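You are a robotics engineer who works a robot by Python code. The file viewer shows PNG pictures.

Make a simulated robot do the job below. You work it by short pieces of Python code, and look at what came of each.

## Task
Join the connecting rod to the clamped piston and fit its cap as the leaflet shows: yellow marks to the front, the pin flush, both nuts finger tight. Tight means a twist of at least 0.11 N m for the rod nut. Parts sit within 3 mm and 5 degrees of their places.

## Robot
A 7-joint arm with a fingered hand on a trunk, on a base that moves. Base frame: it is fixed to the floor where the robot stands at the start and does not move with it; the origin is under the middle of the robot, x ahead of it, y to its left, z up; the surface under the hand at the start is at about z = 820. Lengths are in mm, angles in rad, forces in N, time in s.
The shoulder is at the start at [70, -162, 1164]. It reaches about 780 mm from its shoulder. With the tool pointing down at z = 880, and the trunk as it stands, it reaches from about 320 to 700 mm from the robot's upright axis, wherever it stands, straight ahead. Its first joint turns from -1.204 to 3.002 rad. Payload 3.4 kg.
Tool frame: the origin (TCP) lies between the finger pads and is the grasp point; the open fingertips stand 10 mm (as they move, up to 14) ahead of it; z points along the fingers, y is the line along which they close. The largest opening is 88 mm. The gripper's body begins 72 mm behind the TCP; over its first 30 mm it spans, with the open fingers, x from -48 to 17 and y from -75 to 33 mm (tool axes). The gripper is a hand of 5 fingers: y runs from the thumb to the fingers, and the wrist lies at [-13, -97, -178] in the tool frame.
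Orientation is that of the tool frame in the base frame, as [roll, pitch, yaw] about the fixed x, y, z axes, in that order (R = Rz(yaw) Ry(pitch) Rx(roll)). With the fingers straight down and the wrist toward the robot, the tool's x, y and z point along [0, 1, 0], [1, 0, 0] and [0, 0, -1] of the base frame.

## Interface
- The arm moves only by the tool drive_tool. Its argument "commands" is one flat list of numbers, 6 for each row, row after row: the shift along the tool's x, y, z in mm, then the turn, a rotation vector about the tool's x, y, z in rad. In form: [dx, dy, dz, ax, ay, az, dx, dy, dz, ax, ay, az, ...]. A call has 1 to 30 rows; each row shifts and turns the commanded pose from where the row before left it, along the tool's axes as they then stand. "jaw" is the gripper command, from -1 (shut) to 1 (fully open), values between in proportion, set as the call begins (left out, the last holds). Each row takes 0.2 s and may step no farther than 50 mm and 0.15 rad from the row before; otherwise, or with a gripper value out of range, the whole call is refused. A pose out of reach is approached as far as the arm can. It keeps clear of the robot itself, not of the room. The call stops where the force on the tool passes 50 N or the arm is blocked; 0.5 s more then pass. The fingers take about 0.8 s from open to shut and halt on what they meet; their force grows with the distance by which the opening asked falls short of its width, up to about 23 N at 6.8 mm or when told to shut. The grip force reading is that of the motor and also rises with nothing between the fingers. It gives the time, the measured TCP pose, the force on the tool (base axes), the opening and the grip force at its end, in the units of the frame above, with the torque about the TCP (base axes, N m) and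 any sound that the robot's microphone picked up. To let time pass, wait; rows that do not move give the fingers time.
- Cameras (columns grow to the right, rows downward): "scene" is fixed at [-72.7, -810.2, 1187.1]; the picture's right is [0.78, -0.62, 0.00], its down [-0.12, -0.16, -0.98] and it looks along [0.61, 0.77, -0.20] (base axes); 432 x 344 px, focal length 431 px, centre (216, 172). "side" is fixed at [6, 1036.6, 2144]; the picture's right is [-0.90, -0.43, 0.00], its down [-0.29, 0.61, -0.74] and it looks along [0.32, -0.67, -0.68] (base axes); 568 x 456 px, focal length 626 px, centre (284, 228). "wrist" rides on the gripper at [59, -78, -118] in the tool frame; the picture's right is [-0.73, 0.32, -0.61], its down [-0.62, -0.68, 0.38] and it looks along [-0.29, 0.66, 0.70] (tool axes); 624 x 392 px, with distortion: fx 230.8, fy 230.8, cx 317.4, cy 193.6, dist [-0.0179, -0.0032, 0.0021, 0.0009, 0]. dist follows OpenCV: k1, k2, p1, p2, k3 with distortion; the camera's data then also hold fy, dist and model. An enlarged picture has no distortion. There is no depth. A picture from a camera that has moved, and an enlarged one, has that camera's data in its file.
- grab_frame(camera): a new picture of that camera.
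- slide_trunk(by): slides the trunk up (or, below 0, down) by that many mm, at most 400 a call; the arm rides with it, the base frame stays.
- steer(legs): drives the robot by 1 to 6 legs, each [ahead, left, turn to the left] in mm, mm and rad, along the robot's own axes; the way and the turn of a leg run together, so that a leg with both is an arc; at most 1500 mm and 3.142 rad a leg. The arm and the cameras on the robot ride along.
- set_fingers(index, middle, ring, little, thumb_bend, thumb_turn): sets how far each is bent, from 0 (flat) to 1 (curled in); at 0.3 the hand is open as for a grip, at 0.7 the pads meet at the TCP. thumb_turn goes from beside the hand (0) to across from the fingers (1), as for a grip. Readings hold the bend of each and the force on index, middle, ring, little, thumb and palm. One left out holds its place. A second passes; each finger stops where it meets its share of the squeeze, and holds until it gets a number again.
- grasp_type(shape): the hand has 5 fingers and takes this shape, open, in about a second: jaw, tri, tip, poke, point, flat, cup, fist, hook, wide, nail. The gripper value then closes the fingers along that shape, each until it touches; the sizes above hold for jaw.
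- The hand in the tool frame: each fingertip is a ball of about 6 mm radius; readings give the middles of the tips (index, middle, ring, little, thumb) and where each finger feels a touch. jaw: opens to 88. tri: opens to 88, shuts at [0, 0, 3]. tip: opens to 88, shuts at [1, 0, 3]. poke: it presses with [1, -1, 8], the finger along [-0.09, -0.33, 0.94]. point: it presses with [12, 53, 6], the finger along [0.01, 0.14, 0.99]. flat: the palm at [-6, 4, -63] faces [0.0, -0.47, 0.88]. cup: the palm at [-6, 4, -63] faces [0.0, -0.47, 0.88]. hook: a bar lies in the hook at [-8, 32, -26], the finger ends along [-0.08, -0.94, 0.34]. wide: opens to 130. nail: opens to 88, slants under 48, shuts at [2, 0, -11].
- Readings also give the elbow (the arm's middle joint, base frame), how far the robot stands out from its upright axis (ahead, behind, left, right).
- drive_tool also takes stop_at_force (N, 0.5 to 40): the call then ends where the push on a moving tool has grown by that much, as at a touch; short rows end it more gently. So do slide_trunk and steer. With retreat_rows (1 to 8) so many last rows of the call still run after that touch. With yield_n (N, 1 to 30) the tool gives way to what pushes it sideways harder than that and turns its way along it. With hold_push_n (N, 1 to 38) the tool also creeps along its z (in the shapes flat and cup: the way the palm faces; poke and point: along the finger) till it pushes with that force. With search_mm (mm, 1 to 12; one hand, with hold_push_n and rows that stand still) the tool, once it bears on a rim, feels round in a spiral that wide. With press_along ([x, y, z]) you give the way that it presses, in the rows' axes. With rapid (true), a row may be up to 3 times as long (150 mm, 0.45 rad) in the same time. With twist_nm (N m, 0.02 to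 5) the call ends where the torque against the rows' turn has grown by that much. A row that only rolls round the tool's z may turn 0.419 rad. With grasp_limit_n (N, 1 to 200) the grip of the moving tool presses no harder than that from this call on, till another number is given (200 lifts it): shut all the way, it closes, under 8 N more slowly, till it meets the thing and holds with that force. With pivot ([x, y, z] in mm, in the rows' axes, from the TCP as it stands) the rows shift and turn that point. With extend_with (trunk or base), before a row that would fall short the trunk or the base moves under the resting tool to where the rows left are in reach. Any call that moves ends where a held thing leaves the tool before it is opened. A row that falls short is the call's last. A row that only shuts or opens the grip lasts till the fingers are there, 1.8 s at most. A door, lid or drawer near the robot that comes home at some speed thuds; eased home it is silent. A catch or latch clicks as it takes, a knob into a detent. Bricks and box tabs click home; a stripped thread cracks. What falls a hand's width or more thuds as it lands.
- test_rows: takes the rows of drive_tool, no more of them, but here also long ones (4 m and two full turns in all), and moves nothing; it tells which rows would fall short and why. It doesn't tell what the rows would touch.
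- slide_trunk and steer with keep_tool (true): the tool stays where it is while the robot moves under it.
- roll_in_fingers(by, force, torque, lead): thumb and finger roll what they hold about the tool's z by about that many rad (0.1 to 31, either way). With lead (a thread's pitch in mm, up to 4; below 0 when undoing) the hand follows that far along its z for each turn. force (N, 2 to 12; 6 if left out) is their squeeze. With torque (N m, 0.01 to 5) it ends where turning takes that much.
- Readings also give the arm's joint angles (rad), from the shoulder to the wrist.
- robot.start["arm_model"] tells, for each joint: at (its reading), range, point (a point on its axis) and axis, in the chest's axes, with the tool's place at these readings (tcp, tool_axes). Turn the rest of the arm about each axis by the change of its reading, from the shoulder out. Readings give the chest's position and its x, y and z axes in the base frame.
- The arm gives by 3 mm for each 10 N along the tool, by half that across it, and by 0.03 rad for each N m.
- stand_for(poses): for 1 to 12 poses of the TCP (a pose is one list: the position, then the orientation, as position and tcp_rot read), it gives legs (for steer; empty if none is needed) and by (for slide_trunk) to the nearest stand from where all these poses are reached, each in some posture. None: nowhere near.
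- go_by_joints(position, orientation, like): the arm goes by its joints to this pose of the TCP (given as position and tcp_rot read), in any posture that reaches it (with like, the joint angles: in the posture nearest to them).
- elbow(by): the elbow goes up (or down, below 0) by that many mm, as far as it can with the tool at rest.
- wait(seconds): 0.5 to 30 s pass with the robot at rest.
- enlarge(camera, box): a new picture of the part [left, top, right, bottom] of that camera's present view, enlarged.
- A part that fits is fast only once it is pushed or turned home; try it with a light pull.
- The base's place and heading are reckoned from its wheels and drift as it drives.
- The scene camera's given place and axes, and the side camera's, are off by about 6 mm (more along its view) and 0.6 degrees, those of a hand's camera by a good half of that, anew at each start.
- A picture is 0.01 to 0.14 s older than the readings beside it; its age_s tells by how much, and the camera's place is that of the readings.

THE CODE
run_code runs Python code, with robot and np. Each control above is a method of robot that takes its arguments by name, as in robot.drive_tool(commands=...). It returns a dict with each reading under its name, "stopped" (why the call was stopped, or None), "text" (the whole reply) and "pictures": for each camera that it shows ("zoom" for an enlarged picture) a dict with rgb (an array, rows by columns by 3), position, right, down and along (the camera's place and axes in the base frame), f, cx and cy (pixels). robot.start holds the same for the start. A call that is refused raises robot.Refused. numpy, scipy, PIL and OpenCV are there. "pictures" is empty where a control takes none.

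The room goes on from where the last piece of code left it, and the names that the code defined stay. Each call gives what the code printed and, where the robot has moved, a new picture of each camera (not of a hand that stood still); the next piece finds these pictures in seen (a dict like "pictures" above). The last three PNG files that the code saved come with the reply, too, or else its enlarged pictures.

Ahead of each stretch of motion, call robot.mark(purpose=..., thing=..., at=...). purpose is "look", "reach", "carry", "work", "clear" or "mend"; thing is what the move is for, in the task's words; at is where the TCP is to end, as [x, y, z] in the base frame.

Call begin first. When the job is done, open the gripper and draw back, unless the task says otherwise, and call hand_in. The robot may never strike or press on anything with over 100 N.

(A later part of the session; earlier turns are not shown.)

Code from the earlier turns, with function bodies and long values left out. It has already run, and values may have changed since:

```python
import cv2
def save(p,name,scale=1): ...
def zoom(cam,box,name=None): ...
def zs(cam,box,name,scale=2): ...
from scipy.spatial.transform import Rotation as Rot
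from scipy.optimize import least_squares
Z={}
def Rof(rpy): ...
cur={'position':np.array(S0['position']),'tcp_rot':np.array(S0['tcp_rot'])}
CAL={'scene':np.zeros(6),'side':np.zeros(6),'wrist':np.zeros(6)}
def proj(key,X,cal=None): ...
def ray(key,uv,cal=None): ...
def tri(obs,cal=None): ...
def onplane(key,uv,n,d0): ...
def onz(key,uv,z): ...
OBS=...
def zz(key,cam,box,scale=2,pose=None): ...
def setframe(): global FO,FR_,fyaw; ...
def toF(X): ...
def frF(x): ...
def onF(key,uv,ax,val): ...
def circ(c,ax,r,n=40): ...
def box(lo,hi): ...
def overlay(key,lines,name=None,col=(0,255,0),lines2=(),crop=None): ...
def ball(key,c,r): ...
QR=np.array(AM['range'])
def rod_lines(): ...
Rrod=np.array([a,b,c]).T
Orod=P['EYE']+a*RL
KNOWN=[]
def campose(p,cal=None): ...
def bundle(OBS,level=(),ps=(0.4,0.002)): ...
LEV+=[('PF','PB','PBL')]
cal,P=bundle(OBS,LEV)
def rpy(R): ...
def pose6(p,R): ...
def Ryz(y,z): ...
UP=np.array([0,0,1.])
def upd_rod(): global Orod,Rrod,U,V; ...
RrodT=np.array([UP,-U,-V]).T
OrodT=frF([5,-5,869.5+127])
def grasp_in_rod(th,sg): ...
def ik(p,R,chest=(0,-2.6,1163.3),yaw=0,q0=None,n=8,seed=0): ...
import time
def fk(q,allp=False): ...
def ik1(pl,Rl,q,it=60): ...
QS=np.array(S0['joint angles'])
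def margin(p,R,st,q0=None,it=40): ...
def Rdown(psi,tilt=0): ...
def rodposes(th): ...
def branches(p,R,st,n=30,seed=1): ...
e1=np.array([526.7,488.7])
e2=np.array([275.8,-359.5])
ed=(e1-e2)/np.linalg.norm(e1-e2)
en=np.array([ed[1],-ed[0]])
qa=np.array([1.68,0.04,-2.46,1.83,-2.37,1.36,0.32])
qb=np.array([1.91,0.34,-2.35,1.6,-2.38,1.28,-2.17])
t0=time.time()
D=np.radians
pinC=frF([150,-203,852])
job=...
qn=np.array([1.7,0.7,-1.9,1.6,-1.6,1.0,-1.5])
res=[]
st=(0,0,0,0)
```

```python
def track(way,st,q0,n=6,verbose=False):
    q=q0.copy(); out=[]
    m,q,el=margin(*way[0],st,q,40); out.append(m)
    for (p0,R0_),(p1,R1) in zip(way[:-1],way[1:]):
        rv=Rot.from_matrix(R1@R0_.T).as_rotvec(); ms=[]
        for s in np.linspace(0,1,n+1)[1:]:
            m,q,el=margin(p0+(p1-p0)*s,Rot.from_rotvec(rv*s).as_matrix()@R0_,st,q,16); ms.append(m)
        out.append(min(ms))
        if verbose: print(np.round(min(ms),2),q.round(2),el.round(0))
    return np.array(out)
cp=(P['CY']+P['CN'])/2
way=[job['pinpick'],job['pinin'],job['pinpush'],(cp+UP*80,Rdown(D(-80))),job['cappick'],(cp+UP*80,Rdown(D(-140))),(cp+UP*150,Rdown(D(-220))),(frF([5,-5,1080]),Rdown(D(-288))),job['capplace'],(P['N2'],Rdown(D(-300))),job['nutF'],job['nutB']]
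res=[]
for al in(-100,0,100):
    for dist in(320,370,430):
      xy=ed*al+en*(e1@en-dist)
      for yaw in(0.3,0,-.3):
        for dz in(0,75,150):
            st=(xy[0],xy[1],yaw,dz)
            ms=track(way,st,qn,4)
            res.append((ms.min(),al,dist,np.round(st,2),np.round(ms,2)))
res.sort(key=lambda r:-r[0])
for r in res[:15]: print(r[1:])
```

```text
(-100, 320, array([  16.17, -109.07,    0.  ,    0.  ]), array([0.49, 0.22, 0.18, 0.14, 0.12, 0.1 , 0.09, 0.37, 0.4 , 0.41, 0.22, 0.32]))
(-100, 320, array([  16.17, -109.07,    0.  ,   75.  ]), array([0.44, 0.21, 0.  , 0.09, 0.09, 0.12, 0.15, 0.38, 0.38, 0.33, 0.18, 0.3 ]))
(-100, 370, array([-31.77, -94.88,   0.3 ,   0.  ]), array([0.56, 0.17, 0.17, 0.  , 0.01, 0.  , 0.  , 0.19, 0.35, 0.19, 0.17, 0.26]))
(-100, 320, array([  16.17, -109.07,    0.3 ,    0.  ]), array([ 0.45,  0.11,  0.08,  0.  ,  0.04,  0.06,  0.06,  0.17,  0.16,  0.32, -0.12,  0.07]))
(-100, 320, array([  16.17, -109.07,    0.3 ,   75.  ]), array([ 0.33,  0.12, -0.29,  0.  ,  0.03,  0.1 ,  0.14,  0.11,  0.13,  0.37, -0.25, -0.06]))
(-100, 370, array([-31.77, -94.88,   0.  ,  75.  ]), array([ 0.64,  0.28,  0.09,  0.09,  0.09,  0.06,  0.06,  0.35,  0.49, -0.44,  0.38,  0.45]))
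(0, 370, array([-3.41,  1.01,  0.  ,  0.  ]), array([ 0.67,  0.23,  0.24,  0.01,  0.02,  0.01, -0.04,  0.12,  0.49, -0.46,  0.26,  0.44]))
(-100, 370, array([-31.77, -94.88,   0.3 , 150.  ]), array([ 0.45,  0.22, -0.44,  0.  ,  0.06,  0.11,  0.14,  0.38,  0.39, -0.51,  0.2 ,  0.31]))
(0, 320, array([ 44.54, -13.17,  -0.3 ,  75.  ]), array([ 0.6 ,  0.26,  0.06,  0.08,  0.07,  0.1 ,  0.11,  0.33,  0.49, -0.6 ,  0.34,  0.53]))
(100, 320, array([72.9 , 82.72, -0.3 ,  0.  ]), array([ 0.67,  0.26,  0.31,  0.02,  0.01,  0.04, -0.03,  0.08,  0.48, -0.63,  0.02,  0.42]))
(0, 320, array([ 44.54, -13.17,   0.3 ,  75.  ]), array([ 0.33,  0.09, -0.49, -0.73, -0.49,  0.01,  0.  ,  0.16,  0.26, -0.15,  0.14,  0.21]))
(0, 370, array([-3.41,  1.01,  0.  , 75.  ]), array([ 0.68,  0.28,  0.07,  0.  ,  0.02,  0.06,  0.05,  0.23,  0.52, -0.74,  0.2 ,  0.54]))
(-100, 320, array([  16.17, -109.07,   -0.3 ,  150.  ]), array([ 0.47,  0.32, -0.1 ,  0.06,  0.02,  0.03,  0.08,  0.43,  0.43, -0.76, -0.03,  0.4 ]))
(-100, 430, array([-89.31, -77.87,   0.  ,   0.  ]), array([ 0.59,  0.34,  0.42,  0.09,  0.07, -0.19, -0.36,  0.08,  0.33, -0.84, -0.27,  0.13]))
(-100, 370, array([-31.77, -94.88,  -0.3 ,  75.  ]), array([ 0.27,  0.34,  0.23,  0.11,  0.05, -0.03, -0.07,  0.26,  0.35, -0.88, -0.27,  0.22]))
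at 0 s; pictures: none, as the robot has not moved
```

```python
def rodway(th,st):
    A,B2,B=rodposes(th)
    Rc=Rot.from_euler('z',st[2]).as_matrix(); ch=np.array([st[0],st[1],1163.3+st[3]])
    t,R=fk(QS); s=(Rc@t+ch,Rc@R)
    mid=Rot.from_rotvec(Rot.from_matrix(B[1]@A[1].T).as_rotvec()*0.6).as_matrix()@A[1]
    return [s,(A[0]+UP*120,A[1]),A,(A[0]+UP*130,A[1]),(np.array([500,40,1120.]),mid),(B[0]+UP*150,B[1]),B2,B]
res=[]
for al in(300,350,400,450):
    for dist in(430,470,510):
      xy=ed*al+en*(e1@en-dist)
      for yaw in(-.2,-.35,-.5):
        for dz in(50,100,150,200):
            st=(xy[0],xy[1],yaw,dz)
            ms=track(rodway(32,st),st,QS,4)[1:]
            res.append((ms[1:].min(),al,dist,np.round(st,2),np.round(ms,2)))
res.sort(key=lambda r:-r[0])
for al in(300,350,400,450):
    for r in [r for r in res if r[1]==al][:4]: print(r[1:])
```

```text
(300, 430, array([ 24.15, 305.71,  -0.5 ,  50.  ]), array([0.11, 0.08, 0.08, 0.09, 0.08, 0.08, 0.08]))
(300, 430, array([ 24.15, 305.71,  -0.5 , 100.  ]), array([0.09, 0.08, 0.07, 0.08, 0.07, 0.08, 0.08]))
(300, 470, array([-14.21, 317.05,  -0.5 ,  50.  ]), array([0.12, 0.11, 0.1 , 0.06, 0.06, 0.13, 0.14]))
(300, 470, array([-14.21, 317.05,  -0.5 , 100.  ]), array([0.11, 0.11, 0.1 , 0.06, 0.06, 0.13, 0.16]))
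(350, 430, array([ 38.33, 353.65,  -0.5 ,  50.  ]), array([0.13, 0.1 , 0.1 , 0.1 , 0.09, 0.11, 0.11]))
(350, 470, array([ -0.02, 365.  ,  -0.5 ,  50.  ]), array([0.15, 0.14, 0.14, 0.09, 0.09, 0.18, 0.19]))
(350, 470, array([ -0.02, 365.  ,  -0.5 , 100.  ]), array([0.14, 0.15, 0.14, 0.09, 0.08, 0.18, 0.21]))
(350, 510, array([-38.38, 376.34,  -0.5 ,  50.  ]), array([0.17, 0.18, 0.16, 0.08, 0.09, 0.24, 0.17]))
(400, 510, array([-24.2 , 424.29,  -0.5 ,  50.  ]), array([0.19, 0.21, 0.2 , 0.11, 0.13, 0.2 , 0.16]))
(400, 470, array([ 14.16, 412.94,  -0.5 ,  50.  ]), array([0.16, 0.17, 0.16, 0.11, 0.11, 0.23, 0.25]))
(400, 470, array([ 14.16, 412.94,  -0.5 , 100.  ]), array([0.16, 0.18, 0.16, 0.1 , 0.1 , 0.24, 0.29]))
(400, 430, array([ 52.52, 401.6 ,  -0.5 ,  50.  ]), array([0.14, 0.12, 0.12, 0.11, 0.1 , 0.16, 0.16]))
(450, 470, array([ 28.34, 460.89,  -0.5 ,  50.  ]), array([0.18, 0.19, 0.19, 0.12, 0.13, 0.31, 0.34]))
(450, 470, array([ 28.34, 460.89,  -0.5 , 100.  ]), array([0.18, 0.21, 0.19, 0.11, 0.13, 0.32, 0.36]))
(450, 470, array([ 28.34, 460.89,  -0.5 , 150.  ]), array([0.19, 0.25, 0.21, 0.1 , 0.12, 0.35, 0.33]))
(450, 430, array([ 66.7 , 449.54,  -0.5 ,  50.  ]), array([0.14, 0.14, 0.14, 0.1 , 0.1 , 0.22, 0.23]))
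at 0 s; pictures: none, as the robot has not moved
```

```python
def upd(r,show=True):
    global cur
    cur={k:v for k,v in r.items() if k!='pictures'}
    if show:
        print({k:cur.get(k) for k in('stopped','clock','position','tcp_rot','force','wrist_torque','gripper_width','finger_force')})
    return r
robot.mark(purpose='reach',thing='connecting rod',at=[534,95,838])
r=upd(robot.steer(legs=[[-100,390,-0.55]])); print(r['text'])
r=upd(robot.grasp_type(shape='tri')); print(r['text'])
```

```text
{'stopped': None, 'clock': 2.6, 'position': [236.3, -103.3, 1167.6], 'tcp_rot': [-3.139, -0.008, 1.033], 'force': [0.5, -0.1, -0.1], 'wrist_torque': [0.01, 0.0, 0.02], 'gripper_width': 87.5, 'finger_force': 0.0}
clock: 2.6
position: [236.3, -103.3, 1167.6]
tcp_rot: [-3.139, -0.008, 1.033]
force: [0.5, -0.1, -0.1]
wrist_torque: [0.01, 0.0, 0.02]
gripper_width: 87.5
finger_force: 0.0
shape: jaw
bend: [0.3, 0.3, 0.3, 0.3, 0.3, 0.97]
finger forces: [0.0, 0.1, 0.0, 0.0, 0.0, 0.0]
fingertips: [[4.8, 48.9, 1.8], [-8.6, 50.5, 3.3], [-23.1, 50.0, 0.2], [-35.5, 47.6, -15.7], [0.7, -50.1, 1.3]]
joint angles: [2.445, 1.278, -1.937, 1.925, -1.559, 1.41, -2.506]
elbow: [-93.1, -68.2, 1245.5]
trunk travel left (down, up): [-650.0, 290.0]
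robot x, y, heading: [8.2, 389.4, -0.532]
stands out: [517.0, 261.0, 261.0, 522.0]
chest position: [4.6, 390.7, 1164.5]
chest axes: [[0.8596, -0.511, -0.0008], [0.511, 0.8596, 0.0036], [-0.0011, -0.0035, 1.0]]
{'stopped': None, 'clock': 3.5, 'position': [237.1, -102.9, 1167.9], 'tcp_rot': [3.141, 0.0, 1.035], 'force': [0.4, 0.4, -0.2], 'wrist_torque': [-0.01, -0.01, -0.03], 'gripper_width': 86.4, 'finger_force': 0.1}
clock: 3.5
position: [237.1, -102.9, 1167.9]
tcp_rot: [3.141, 0.0, 1.035]
force: [0.4, 0.4, -0.2]
wrist_torque: [-0.01, -0.01, -0.03]
gripper_width: 86.4
finger_force: 0.1
shape: tri
bend: [0.31, 0.3, 0.92, 0.93, 0.3, 0.97]
finger forces: [0.0, 0.1, 0.0, 0.0, 0.0, 0.1]
fingertips: [[6.6, 49.7, 2.0], [-6.6, 50.0, 2.9], [-20.8, -5.9, -42.1], [-30.9, -7.5, -46.5], [0.7, -50.1, 1.3]]
joint angles: [2.445, 1.276, -1.937, 1.925, -1.56, 1.41, -2.505]
elbow: [-96.6, -69.4, 1245.4]
trunk travel left (down, up): [-650.0, 290.0]
robot x, y, heading: [8.2, 389.5, -0.532]
stands out: [517.0, 261.0, 261.0, 520.0]
chest position: [5.6, 393.0, 1164.3]
chest axes: [[0.8597, -0.5109, -0.0003], [0.5108, 0.8597, 0.0022], [-0.0009, -0.002, 1.0]]
at 4 s; pictures: scene, wrist, side
```

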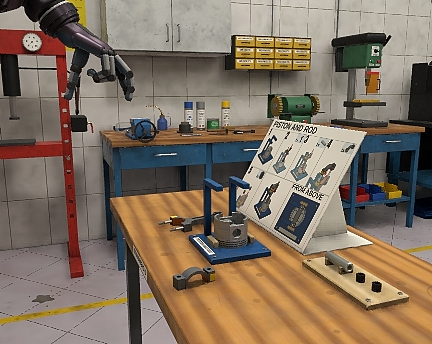

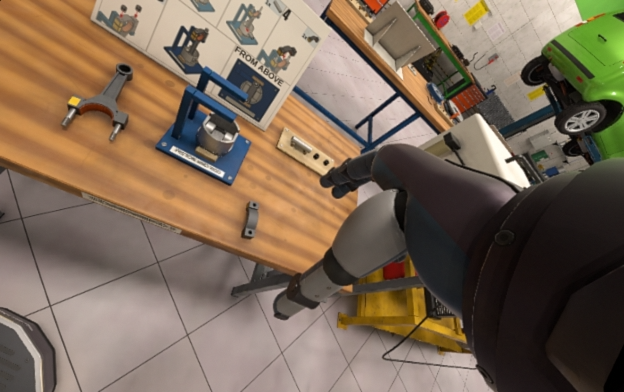

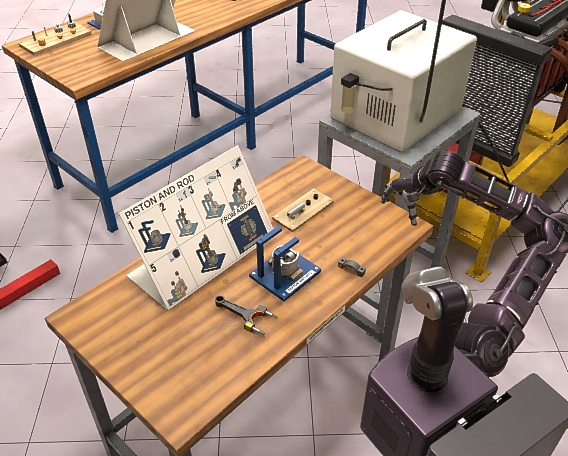

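```python
zz('w1_fix','wrist',[145,60,270,190],2,pose='p1')
zz('w1_rod','wrist',[50,55,150,150],2,pose='p1')
zz('w1_tray','wrist',[225,120,345,245],2,pose='p1')
```

```text
at 4 s; pictures: w1_fix.png, w1_rod.png, w1_tray.png
```

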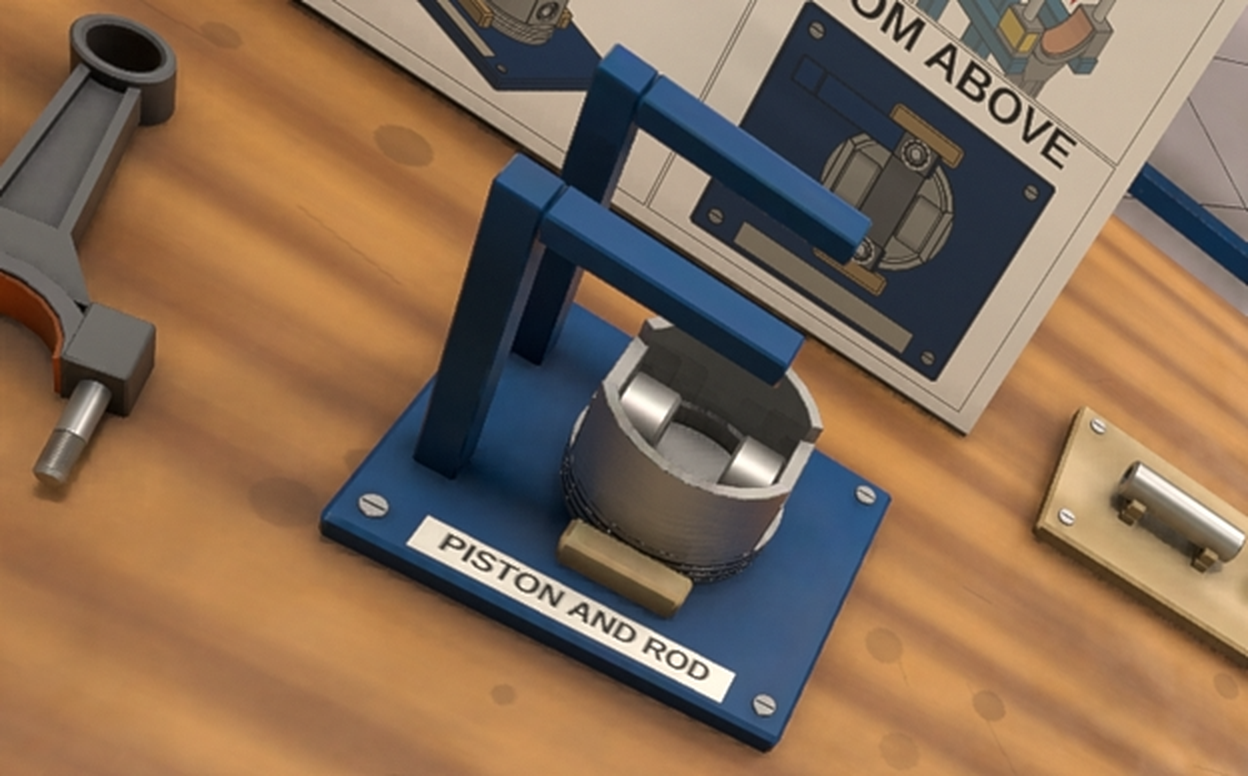

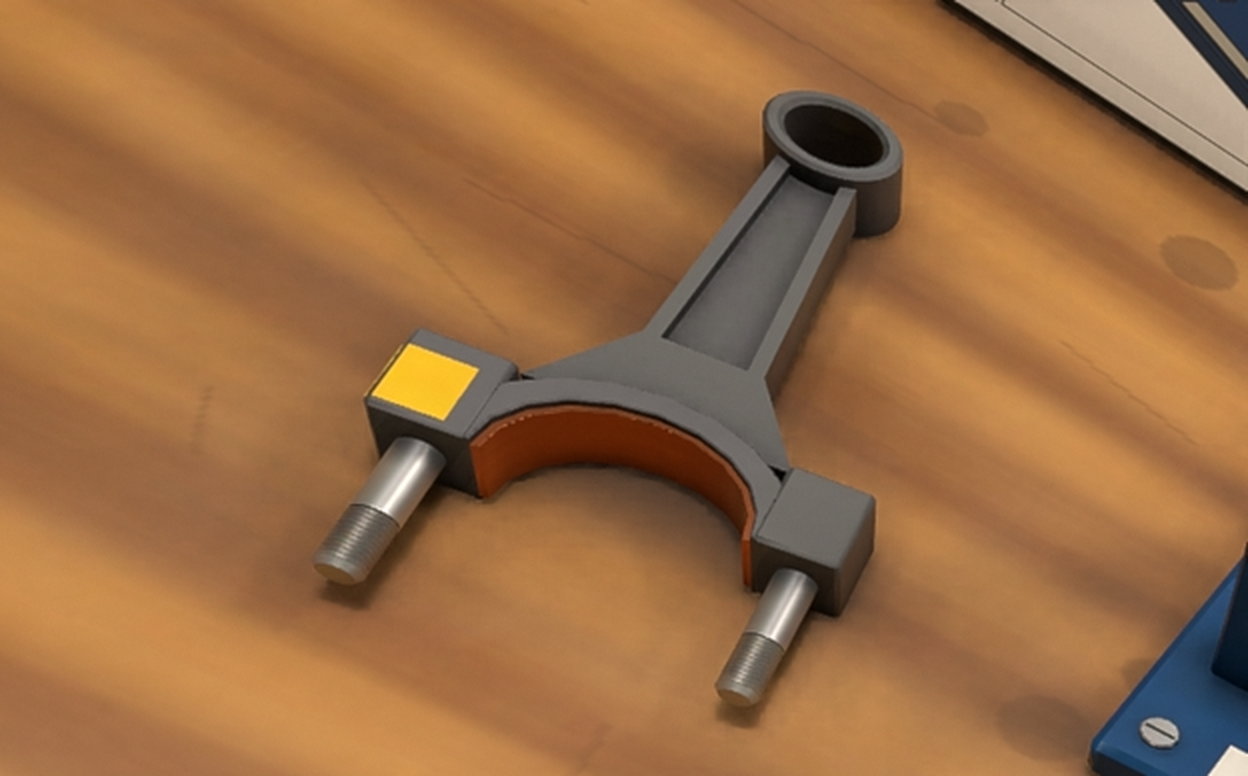

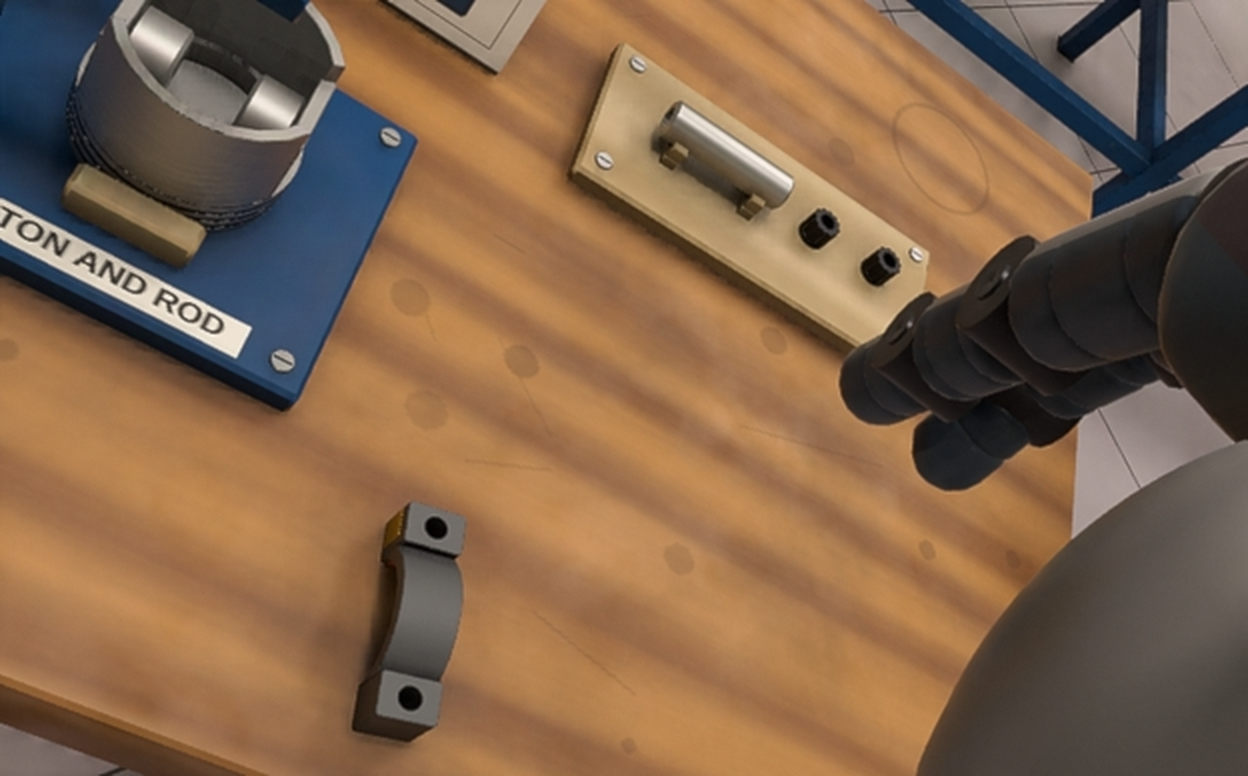

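```python
def tipsW(r=None):
    r=r or cur
    return np.array(r['position'])+np.array(r['fingertips'])@Rof(r['tcp_rot']).T
zz('sc1_hand','scene',[50,25,150,110],3,pose='p1')
zz('sd1_hand','side',[370,155,460,235],2,pose='p1')
tips1=tipsW()
overlay('sc1_hand',[ball('sc1_hand',t,6) for t in tips1])
overlay('sd1_hand',[ball('sd1_hand',t,6) for t in tips1])
import os
os.remove('sc1_hand.png');os.remove('sd1_hand.png')
```

```text
at 4 s; pictures: o_sc1_hand.png, o_sd1_hand.png
```

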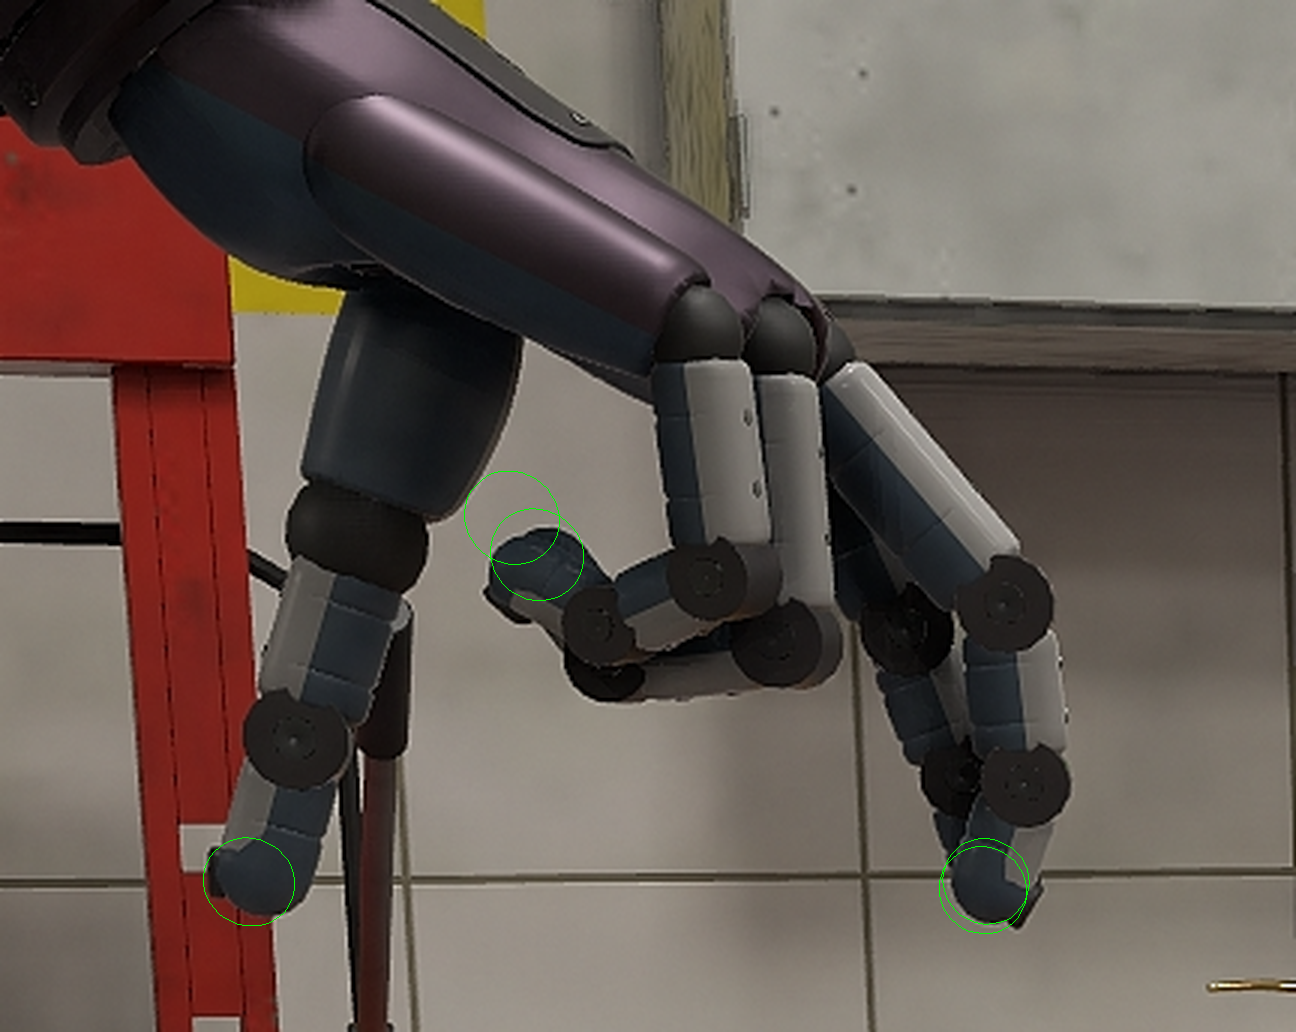

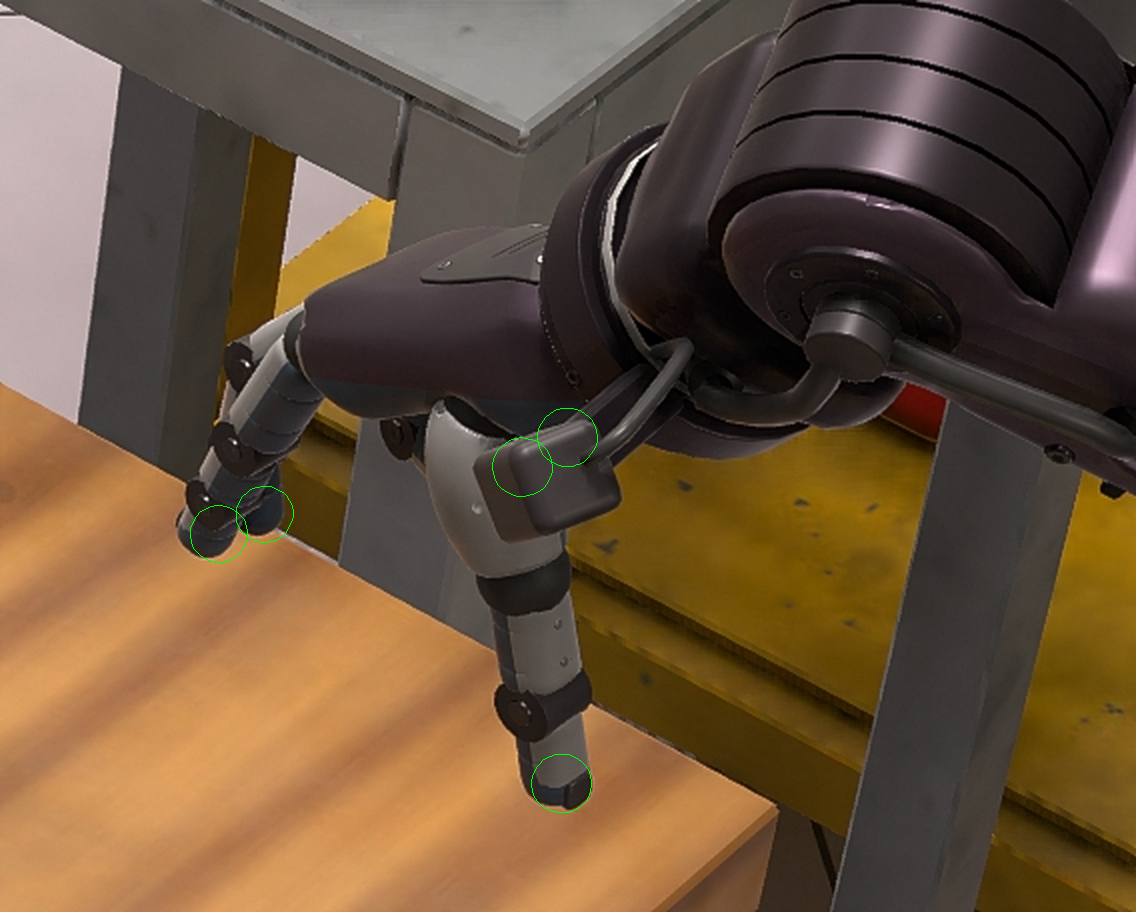

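```python
def addobs(key,d):
    for n,uv in d.items(): OBS.setdefault(n,{})[key]=uv
addobs('w1_fix',{'FL':(373,505),'FR':(764,705),'BR':(866,494),'T1':(1066,516),'T2':(1098,425)})
addobs('w1_rod',{'EYE':(833,134),'FL':(1160,733),'SY':(338,571),'SN':(737,696)})
addobs('w1_tray',{'FR':(282,360),'BR':(390,136),'T1':(604,160),'T2':(638,64),'T4':(916,255),'CY':(436,527),'CN':(411,698),'N1':(825,220),'N2':(888,259)})
KNOWN+=[('sc1_hand',(990,882),tips1[1],1.0),('sc1_hand',(268,872),tips1[4],1.2),('sd1_hand',(207,532),tips1[0],.8),('sd1_hand',(260,510),tips1[1],.8),('sd1_hand',(555,777),tips1[4],1.0),
        ('w1_tray',(877,386),tips1[0],.6),('w1_tray',(953,452),tips1[1],.6)]
STAND={'p0':'s0','p1':'s1'}
C0=np.array([500,-50,900.])
def r2w(X,s,cal=None):
    cal=CAL if cal is None else cal; e=cal.get(s,np.zeros(6))
    return C0+Rot.from_rotvec(e[3:]).as_matrix()@(np.array(X)-C0)+e[:3]
def poseT(pose,t,cal):
    # returns (R,t0) : world = R@X + t0
    e=cal.get(pose,np.zeros(6)); s=cal.get(STAND.get(pose),np.zeros(6))
    Re=cv2.Rodrigues(e[3:].astype(float))[0]; Rs=cv2.Rodrigues(s[3:].astype(float))[0]
    t1=t-Re@t+e[:3]
    return Rs@Re, C0+Rs@(t1-C0)+s[:3]
def campose(p,cal=None):
    cal=CAL if cal is None else cal
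    if 'Rc' not in p:
        Rc=np.array([p['right'],p['down'],p['along']]).T
        U_,_,Vt=np.linalg.svd(Rc); p['Rc']=U_@Vt
    Rc=p['Rc']; c=cal[p['cam']]
    C=np.array(p['position'])+Rc@c[:3]; R=Rc@cv2.Rodrigues(c[3:].astype(float))[0]
    if p['cam']=='wrist':
        Rw,tw=poseT(p['pose'],p['tcp'][0],cal); C=Rw@C+tw; R=Rw@R
    return C,R
def proj(key,X,cal=None):
    cal=CAL if cal is None else cal
    p=Z[key]; C,Rc=campose(p,cal); k=1+cal.get('f',np.zeros(6))[['scene','side','wrist'].index(p['cam'])]*1e-3
    q=(np.atleast_2d(X)-C)@Rc
    uv=np.stack([k*p['f']*q[:,0]/q[:,2]+p['cx'],k*p['f']*q[:,1]/q[:,2]+p['cy']],1)*p['scale']
    return uv if np.ndim(X)==2 else uv[0]
def ray(key,uv,cal=None):
    cal=CAL if cal is None else cal
    p=Z[key]; C,Rc=campose(p,cal); k=1+cal.get('f',np.zeros(6))[['scene','side','wrist'].index(p['cam'])]*1e-3
    d=Rc@np.array([(uv[0]/p['scale']-p['cx'])/p['f']/k,(uv[1]/p['scale']-p['cy'])/p['f']/k,1])
    return C,d/np.linalg.norm(d)
def bundle(OBS,level=(),ps=(0.5,0.002),fs=10.):
    names=[n for n in OBS if len(OBS[n])>1]; X0=np.array([P[n] if n in P else tri(OBS[n])[0] for n in names])
    poses=sorted({Z[k]['pose'] for o in OBS.values() for k in o if Z[k]['cam']=='wrist'}|{Z[k[0]]['pose'] for k in KNOWN})
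    stands=sorted({STAND[p] for p in poses}-{'s0'})
    cams=['scene','side','wrist']+poses+stands+['f']; nc=len(cams)
    def unpack(x): return {c:x[6*i:6*i+6] for i,c in enumerate(cams)}, x[6*nc:].reshape(-1,3)
    bykey={}
    for i,n in enumerate(names):
        for k,uv in OBS[n].items(): bykey.setdefault(k,[]).append((i,uv))
    def res(x):
        cal,X=unpack(x); r=[]
        for c in cams[:3]:
            s=0.55 if c=='wrist' else 1
            r+=list(cal[c][:3]/(np.array([4,4,10])*s))+list(cal[c][3:]/(0.007*s))
        for c in poses: r+=list(cal[c][:3]/ps[0])+list(cal[c][3:]/ps[1])
        for c in stands: r+=list(cal[c]/np.array([10,10,.1,.0002,.0002,.02]))
        r+=list(cal['f']/fs)
        for k,l in bykey.items():
            r+=list(((proj(k,X[[i for i,_ in l]],cal)-np.array([uv for _,uv in l]))/1.5).ravel())
        for k,uv,W,s in KNOWN:
            C,d=ray(k,uv,cal); Rw,tw=poseT(Z[k]['pose'],Z[k]['tcp'][0],cal); r+=list(np.cross(Rw@W+tw-C,d)/s)
        for grp in level:
            zs_=np.array([X[names.index(g),2] for g in grp]); r+=list((zs_-zs_.mean())/0.1)
        return np.array(r)
    xs=np.r_[np.tile([1,1,1,.001,.001,.001],nc-1),np.ones(6),np.ones(X0.size)]
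    s=least_squares(res,np.r_[np.concatenate([CAL.get(c,np.zeros(6)) for c in cams]),X0.ravel()],x_scale=xs,loss='soft_l1',f_scale=2,max_nfev=25)
    cal,X=unpack(s.x); print('rms',np.sqrt(np.mean(s.fun**2)),'max',np.abs(s.fun).max())
    return cal,dict(zip(names,X))
def refit(fs=10.,show=('FL','EYE','SY','BORE','AF1','N1','CY')):
    global P
    cal,P_=bundle(OBS,LEV,fs=fs); P.update(P_); CAL.update(cal); setframe()
    for k,v in cal.items(): print(k,v[:3].round(1),(v[3:]*1000).round(1))
    for n in show: print(n,P[n].round(1),toF(P[n]).round(1),tri(OBS[n])[1].max().round(2))
refit(0.01); refit(10)
```

```text
rms 0.4860464847445618 max 1.8316585263736362
[534.356 -95.313   0.   ] [-17.919 -17.951]
scene [-0.7  3.   6.5] [6.3 2.2 2. ]
side [ 2.2 -2.5  6.1] [ 1.3  1.  -1.3]
wrist [ -1.6   0.6 -10.1] [-3.1  4.2  2.4]
p0 [ 0.   0.  -0.3] [ 0.2 -0.4 -0.3]
p1 [0.  0.  0.3] [-1.1  0.3 -0. ]
s1 [2.  0.2 0. ] [-0.   0.  -1.1]
f [ 0.  0. -0.] [-0. -0. -0.]
FL [499.6 -11.7 837.2] [-58.8  68.8 837.2] 0.27
EYE [647.8  82.  843.2] [ 53.3 203.6 843.2] 0.32
SY [488.8 129.7 832.9] [-112.7  200.1  832.9] 0.25
BORE [ 527.6 -133.9  869.4] [  5.4 -38.8 869.4] 0.02
AF1 [ 496.3 -101.6  972.4] [-34.3 -17.7 972.4] 0.39
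N1 [ 595.9 -397.3  847.9] [ 151.6 -268.3  847.9] 0.72
CY [ 399.9 -198.3  843.8] [ -96.2 -139.4  843.8] 0.13
rms 0.4809092030552359 max 1.9234305285840492
[534.061 -95.59    0.   ] [-17.896 -17.935]
scene [-0.2  2.6  4.2] [5.8 1.6 2. ]
side [ 1.6 -2.2  5.1] [ 1.6  1.5 -1.7]
wrist [-1.6  0.5 -9.4] [-3.3  4.3  2. ]
p0 [ 0.   0.  -0.3] [ 0.1 -0.4 -0.2]
p1 [ 0.  -0.   0.3] [-1.   0.4 -0. ]
s1 [ 2.3 -0.3  0. ] [-0.   0.  -1.4]
f [ 3.9  1.9 -2.1] [-0. -0.  0.]
FL [499.4 -12.1 837.7] [-58.7  68.7 837.7] 0.26
EYE [647.3  81.6 843.6] [ 53.2 203.4 843.6] 0.32
SY [488.6 129.1 833.3] [-112.4  199.8  833.3] 0.28
BORE [ 527.3 -134.1  869.8] [  5.4 -38.7 869.8] 0.03
AF1 [ 496.1 -101.8  972.6] [-34.2 -17.6 972.6] 0.4
N1 [ 595.6 -397.3  848.3] [ 151.3 -268.1  848.3] 0.7
CY [ 399.8 -198.5  844.2] [ -96.1 -139.3  844.2] 0.11
at 4 s; pictures: none, as the robot has not moved
```

```python
from scipy.spatial.transform import Slerp
from scipy.ndimage import gaussian_filter1d
CS='s1'
def w2r(p,R=None,pose=None):
    if pose is None:
        e=CAL.get(CS,np.zeros(6)); Rw=Rot.from_rotvec(e[3:]).as_matrix(); tw=C0-Rw@C0+e[:3]
    else:
        t=[z['tcp'][0] for z in Z.values() if z['pose']==pose][0]; Rw,tw=poseT(pose,t,CAL)
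    pr=Rw.T@(np.array(p)-tw)
    return pr if R is None else (pr,Rw.T@R)
def here(): return np.array(cur['position'],float),Rof(cur['tcp_rot'])
def plan(wps,step=40,turn=0.12,start=None,smooth=0.06,ease=True):
    W=[start or here()]+list(wps)
    d=[max(np.linalg.norm(b[0]-a[0])/step,np.linalg.norm(Rot.from_matrix(b[1]@a[1].T).as_rotvec())/turn,1e-3) for a,b in zip(W[:-1],W[1:])]
    s=np.r_[0,np.cumsum(d)]; L=s[-1]; N=400; ss=np.linspace(0,L,N)
    pp=np.stack([np.interp(ss,s,[w[0][i] for w in W]) for i in range(3)],1)
    qq=Slerp(s,Rot.from_matrix([w[1] for w in W]))(np.clip(ss,0,L)).as_quat()
    for i in range(1,N):
        if qq[i]@qq[i-1]<0: qq[i]*=-1
    if len(W)>2 and smooth:
        X=np.c_[pp,qq]; pad=np.r_[2*X[0]-X[:0:-1],X,2*X[-1]-X[-2::-1]]
        X=gaussian_filter1d(pad,smooth*N,axis=0)[N-1:2*N-1]; pp=X[:,:3];qq=X[:,3:]
    n=int(np.ceil(L))+(2 if ease else 0); w=np.ones(n)
    if ease and n>=5: w[0]=.4;w[1]=.75;w[-1]=.3;w[-2]=.65
    elif ease: w[0]=.6;w[-1]=.5
    tt=np.r_[0,np.cumsum(w)]/w.sum()*L
    ps=np.stack([np.interp(tt,ss,pp[:,i]) for i in range(3)],1)
    Rs=Rot.from_quat(np.stack([np.interp(tt,ss,qq[:,i]) for i in range(4)],1)).as_matrix()
    rows=[np.r_[Rs[i].T@(ps[i+1]-ps[i]),Rot.from_matrix(Rs[i].T@Rs[i+1]).as_rotvec()] for i in range(n)]
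    return np.array(rows),list(zip(ps,Rs))
def flat(rows): return [float(x) for x in np.array(rows).ravel()]
def test(rows):
    r=robot.test_rows(commands=flat(rows)); print(len(rows),'rows:',r['text'][:600])
def go(wps,step=40,turn=0.12,smooth=0.06,ease=True,still=0,**kw):
    rows,path=plan(wps,step,turn,smooth=smooth,ease=ease)
    if still: rows=np.r_[rows,np.zeros((still,6))]
    r=upd(robot.drive_tool(commands=flat(rows),**kw))
    p,R=here(); print('err',(p-wps[-1][0]).round(1),(Rot.from_matrix(R@wps[-1][1].T).as_rotvec()*1000).round(0),'q',cur['joint angles'])
    return r
TH=D(30)
def rod_grasp():
    upd_rod(); G=grasp_in_rod(TH,-1)
    return Orod+Rrod@np.array([-9.8,0,-4.0]),Rrod@G
gp,gR=w2r(*rod_grasp()); print(gp,rpy(gR))
pre=(gp+np.array([-15,0,65]),gR)
rows,path=plan([pre]); test(rows)
rows2,_=plan([(gp,gR)],start=pre); test(np.r_[rows,rows2])
st=(5.6,393,-.536,0); print(track([here(),pre,(gp,gR)],st,np.array(cur['joint angles']),verbose=True))
```

```text
[528.867  93.245 837.225] [-3.142 -0.524 -0.097]
13 rows: every row is in reach
fingertips at the last pose, as now bent (base frame): [[517.0, 46.0, 905.0], [505.0, 46.0, 897.0], [476.0, 105.0, 929.0], [465.0, 108.0, 929.0], [520.0, 145.0, 903.0]]
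17 rows: every row is in reach
fingertips at the last pose, as now bent (base frame): [[532.0, 46.0, 840.0], [520.0, 46.0, 832.0], [491.0, 105.0, 864.0], [480.0, 108.0, 864.0], [535.0, 145.0, 838.0]]
0.16 [ 1.8   0.01 -2.33  1.52 -2.04  1.25 -0.11] [ 257.   80. 1214.]
0.16 [ 1.57 -0.02 -2.29  1.3  -2.18  1.25 -0.16] [ 264.   87. 1145.]
[0.064 0.162 0.163]
at 4 s; pictures: scene, wrist, side
```

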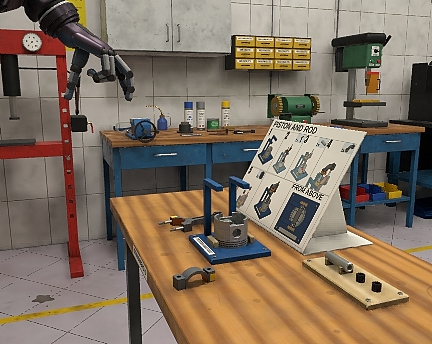

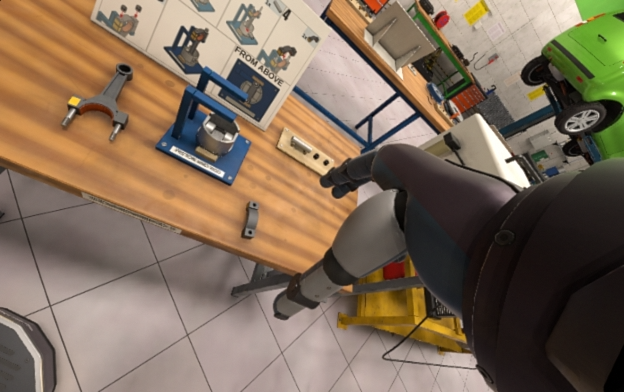

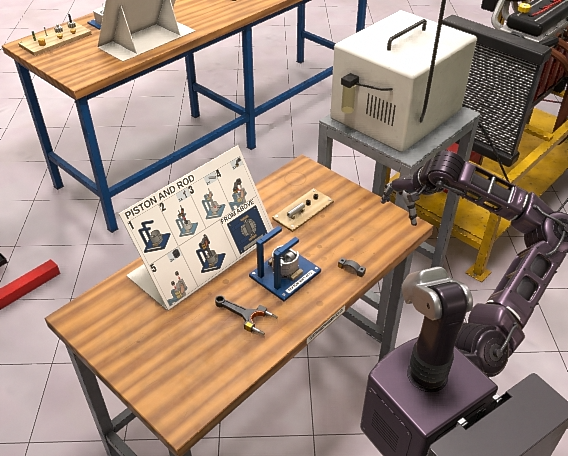

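```python
def longrows(wps,start=None):
    W=[start or here()]+list(wps)
    return np.array([np.r_[a[1].T@(b[0]-a[0]),Rot.from_matrix(a[1].T@b[1]).as_rotvec()] for a,b in zip(W[:-1],W[1:])])
G=grasp_in_rod(TH,-1); gT=(OrodT+RrodT@np.array([-9.8,0,-4.0]),RrodT@G)
up1=(gp+np.array([40,0,170]),Rot.from_rotvec(-Rrod[:,1]*D(-90)).as_matrix()@gR)
print(up1[1].round(2))
test(longrows([pre,(gp,gR),(gp+UP*200,gR),(gT[0]+UP*150-V*0,gT[1]),gT]))
test(longrows([pre,(gp,gR),up1,(gT[0]+UP*150-V*0,gT[1]),gT]))
robot.mark(purpose='reach',thing='connecting rod',at=[float(x) for x in gp])
r=go([pre],step=42,turn=0.13)
```

```text
[[ 0.5  -0.1  -0.86]
 [-0.05 -1.    0.09]
 [-0.87 -0.   -0.5 ]]
5 rows: every row is in reach
fingertips at the last pose, as now bent (base frame): [[587.0, -109.0, 981.0], [585.0, -117.0, 992.0], [542.0, -69.0, 1027.0], [540.0, -69.0, 1038.0], [492.0, -81.0, 987.0]]
5 rows: would fall short: row 3, 4 (row 3: joint 3, 6 at its end (1 is at the shoulder); short by 114.0 mm and 1.012 rad; another posture of the arm reaches the last pose; with extend_with the robot looks for a place from which the rows are in reach)
fingertips at the last pose, as now bent (base frame): [[587.0, -109.0, 981.0], [585.0, -117.0, 992.0], [542.0, -69.0, 1027.0], [540.0, -69.0, 1038.0], [492.0, -81.0, 987.0]]
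{'stopped': None, 'clock': 7.2, 'position': [516.2, 93.5, 904.3], 'tcp_rot': [3.14, -0.523, -0.1], 'force': [0.8, 0.1, -0.1], 'wrist_torque': [0.0, -0.01, 0.0], 'gripper_width': 86.4, 'finger_force': 0.0}
err [2.3 0.3 2.1] [-1.  1. -4.] q [1.716, 0.065, -2.194, 1.504, -2.135, 1.363, -0.175]
at 7 s; pictures: scene, wrist, side
```

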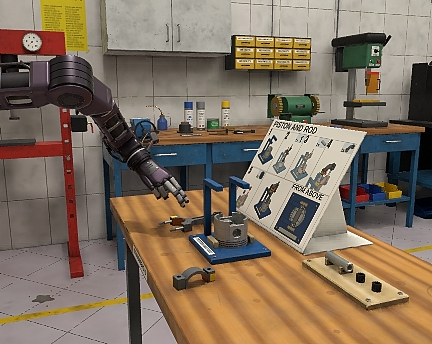

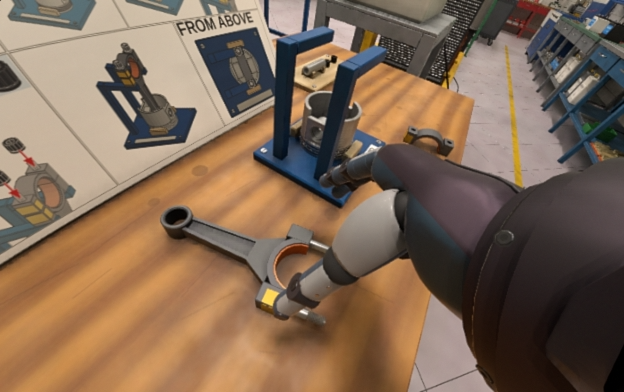

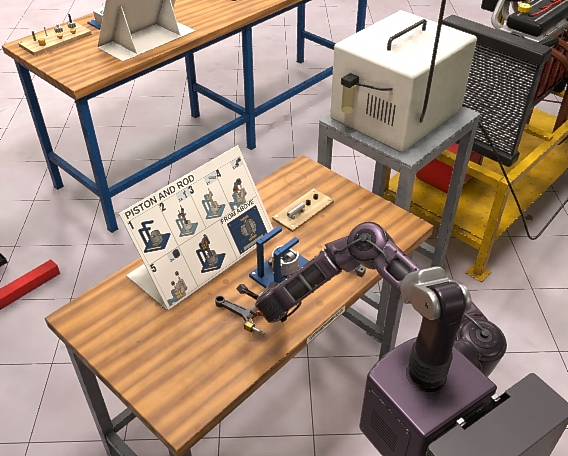

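```python
STAND['p2']='s1'; tips2=tipsW()
zz('w2_rod','wrist',[150,190,340,335],2,pose='p2')
zz('w2_fix','wrist',[245,20,465,215],2,pose='p2')
zz('sc2_hand','scene',[140,160,230,240],3,pose='p2')
overlay('sc2_hand',[ball('sc2_hand',t,6) for t in tips2],name='sc2_hand.png')
for k in('w2_rod','w2_fix'):
    print(k,{n:proj(k,P[n]).round(0).tolist() for n in P if np.all(proj(k,P[n])>0) and np.all(proj(k,P[n])<[1248,776])})
```

```text
w2_rod {'FL': [1146.0, 16.0], 'EYE': [278.0, 140.0], 'SY': [1069.0, 699.0], 'SN': [1165.0, 347.0]}
w2_fix {'FL': [572.0, 690.0], 'FR': [720.0, 490.0], 'BL': [273.0, 525.0], 'BR': [476.0, 374.0], 'T1': [467.0, 270.0], 'T2': [360.0, 223.0], 'T3': [610.0, 186.0], 'T4': [518.0, 150.0], 'N1': [517.0, 169.0], 'N2': [545.0, 153.0], 'CY': [856.0, 442.0], 'CN': [998.0, 491.0], 'AF1': [759.0, 125.0], 'AF2': [710.0, 106.0], 'AB1': [551.0, 48.0], 'AB2': [508.0, 32.0], 'PF': [632.0, 332.0], 'PB': [546.0, 295.0], 'PFl': [626.0, 358.0], 'PBl': [543.0, 320.0], 'PBL': [450.0, 364.0], 'BORE': [570.0, 383.0]}
at 7 s; pictures: w2_rod.png, w2_fix.png, sc2_hand.png
```

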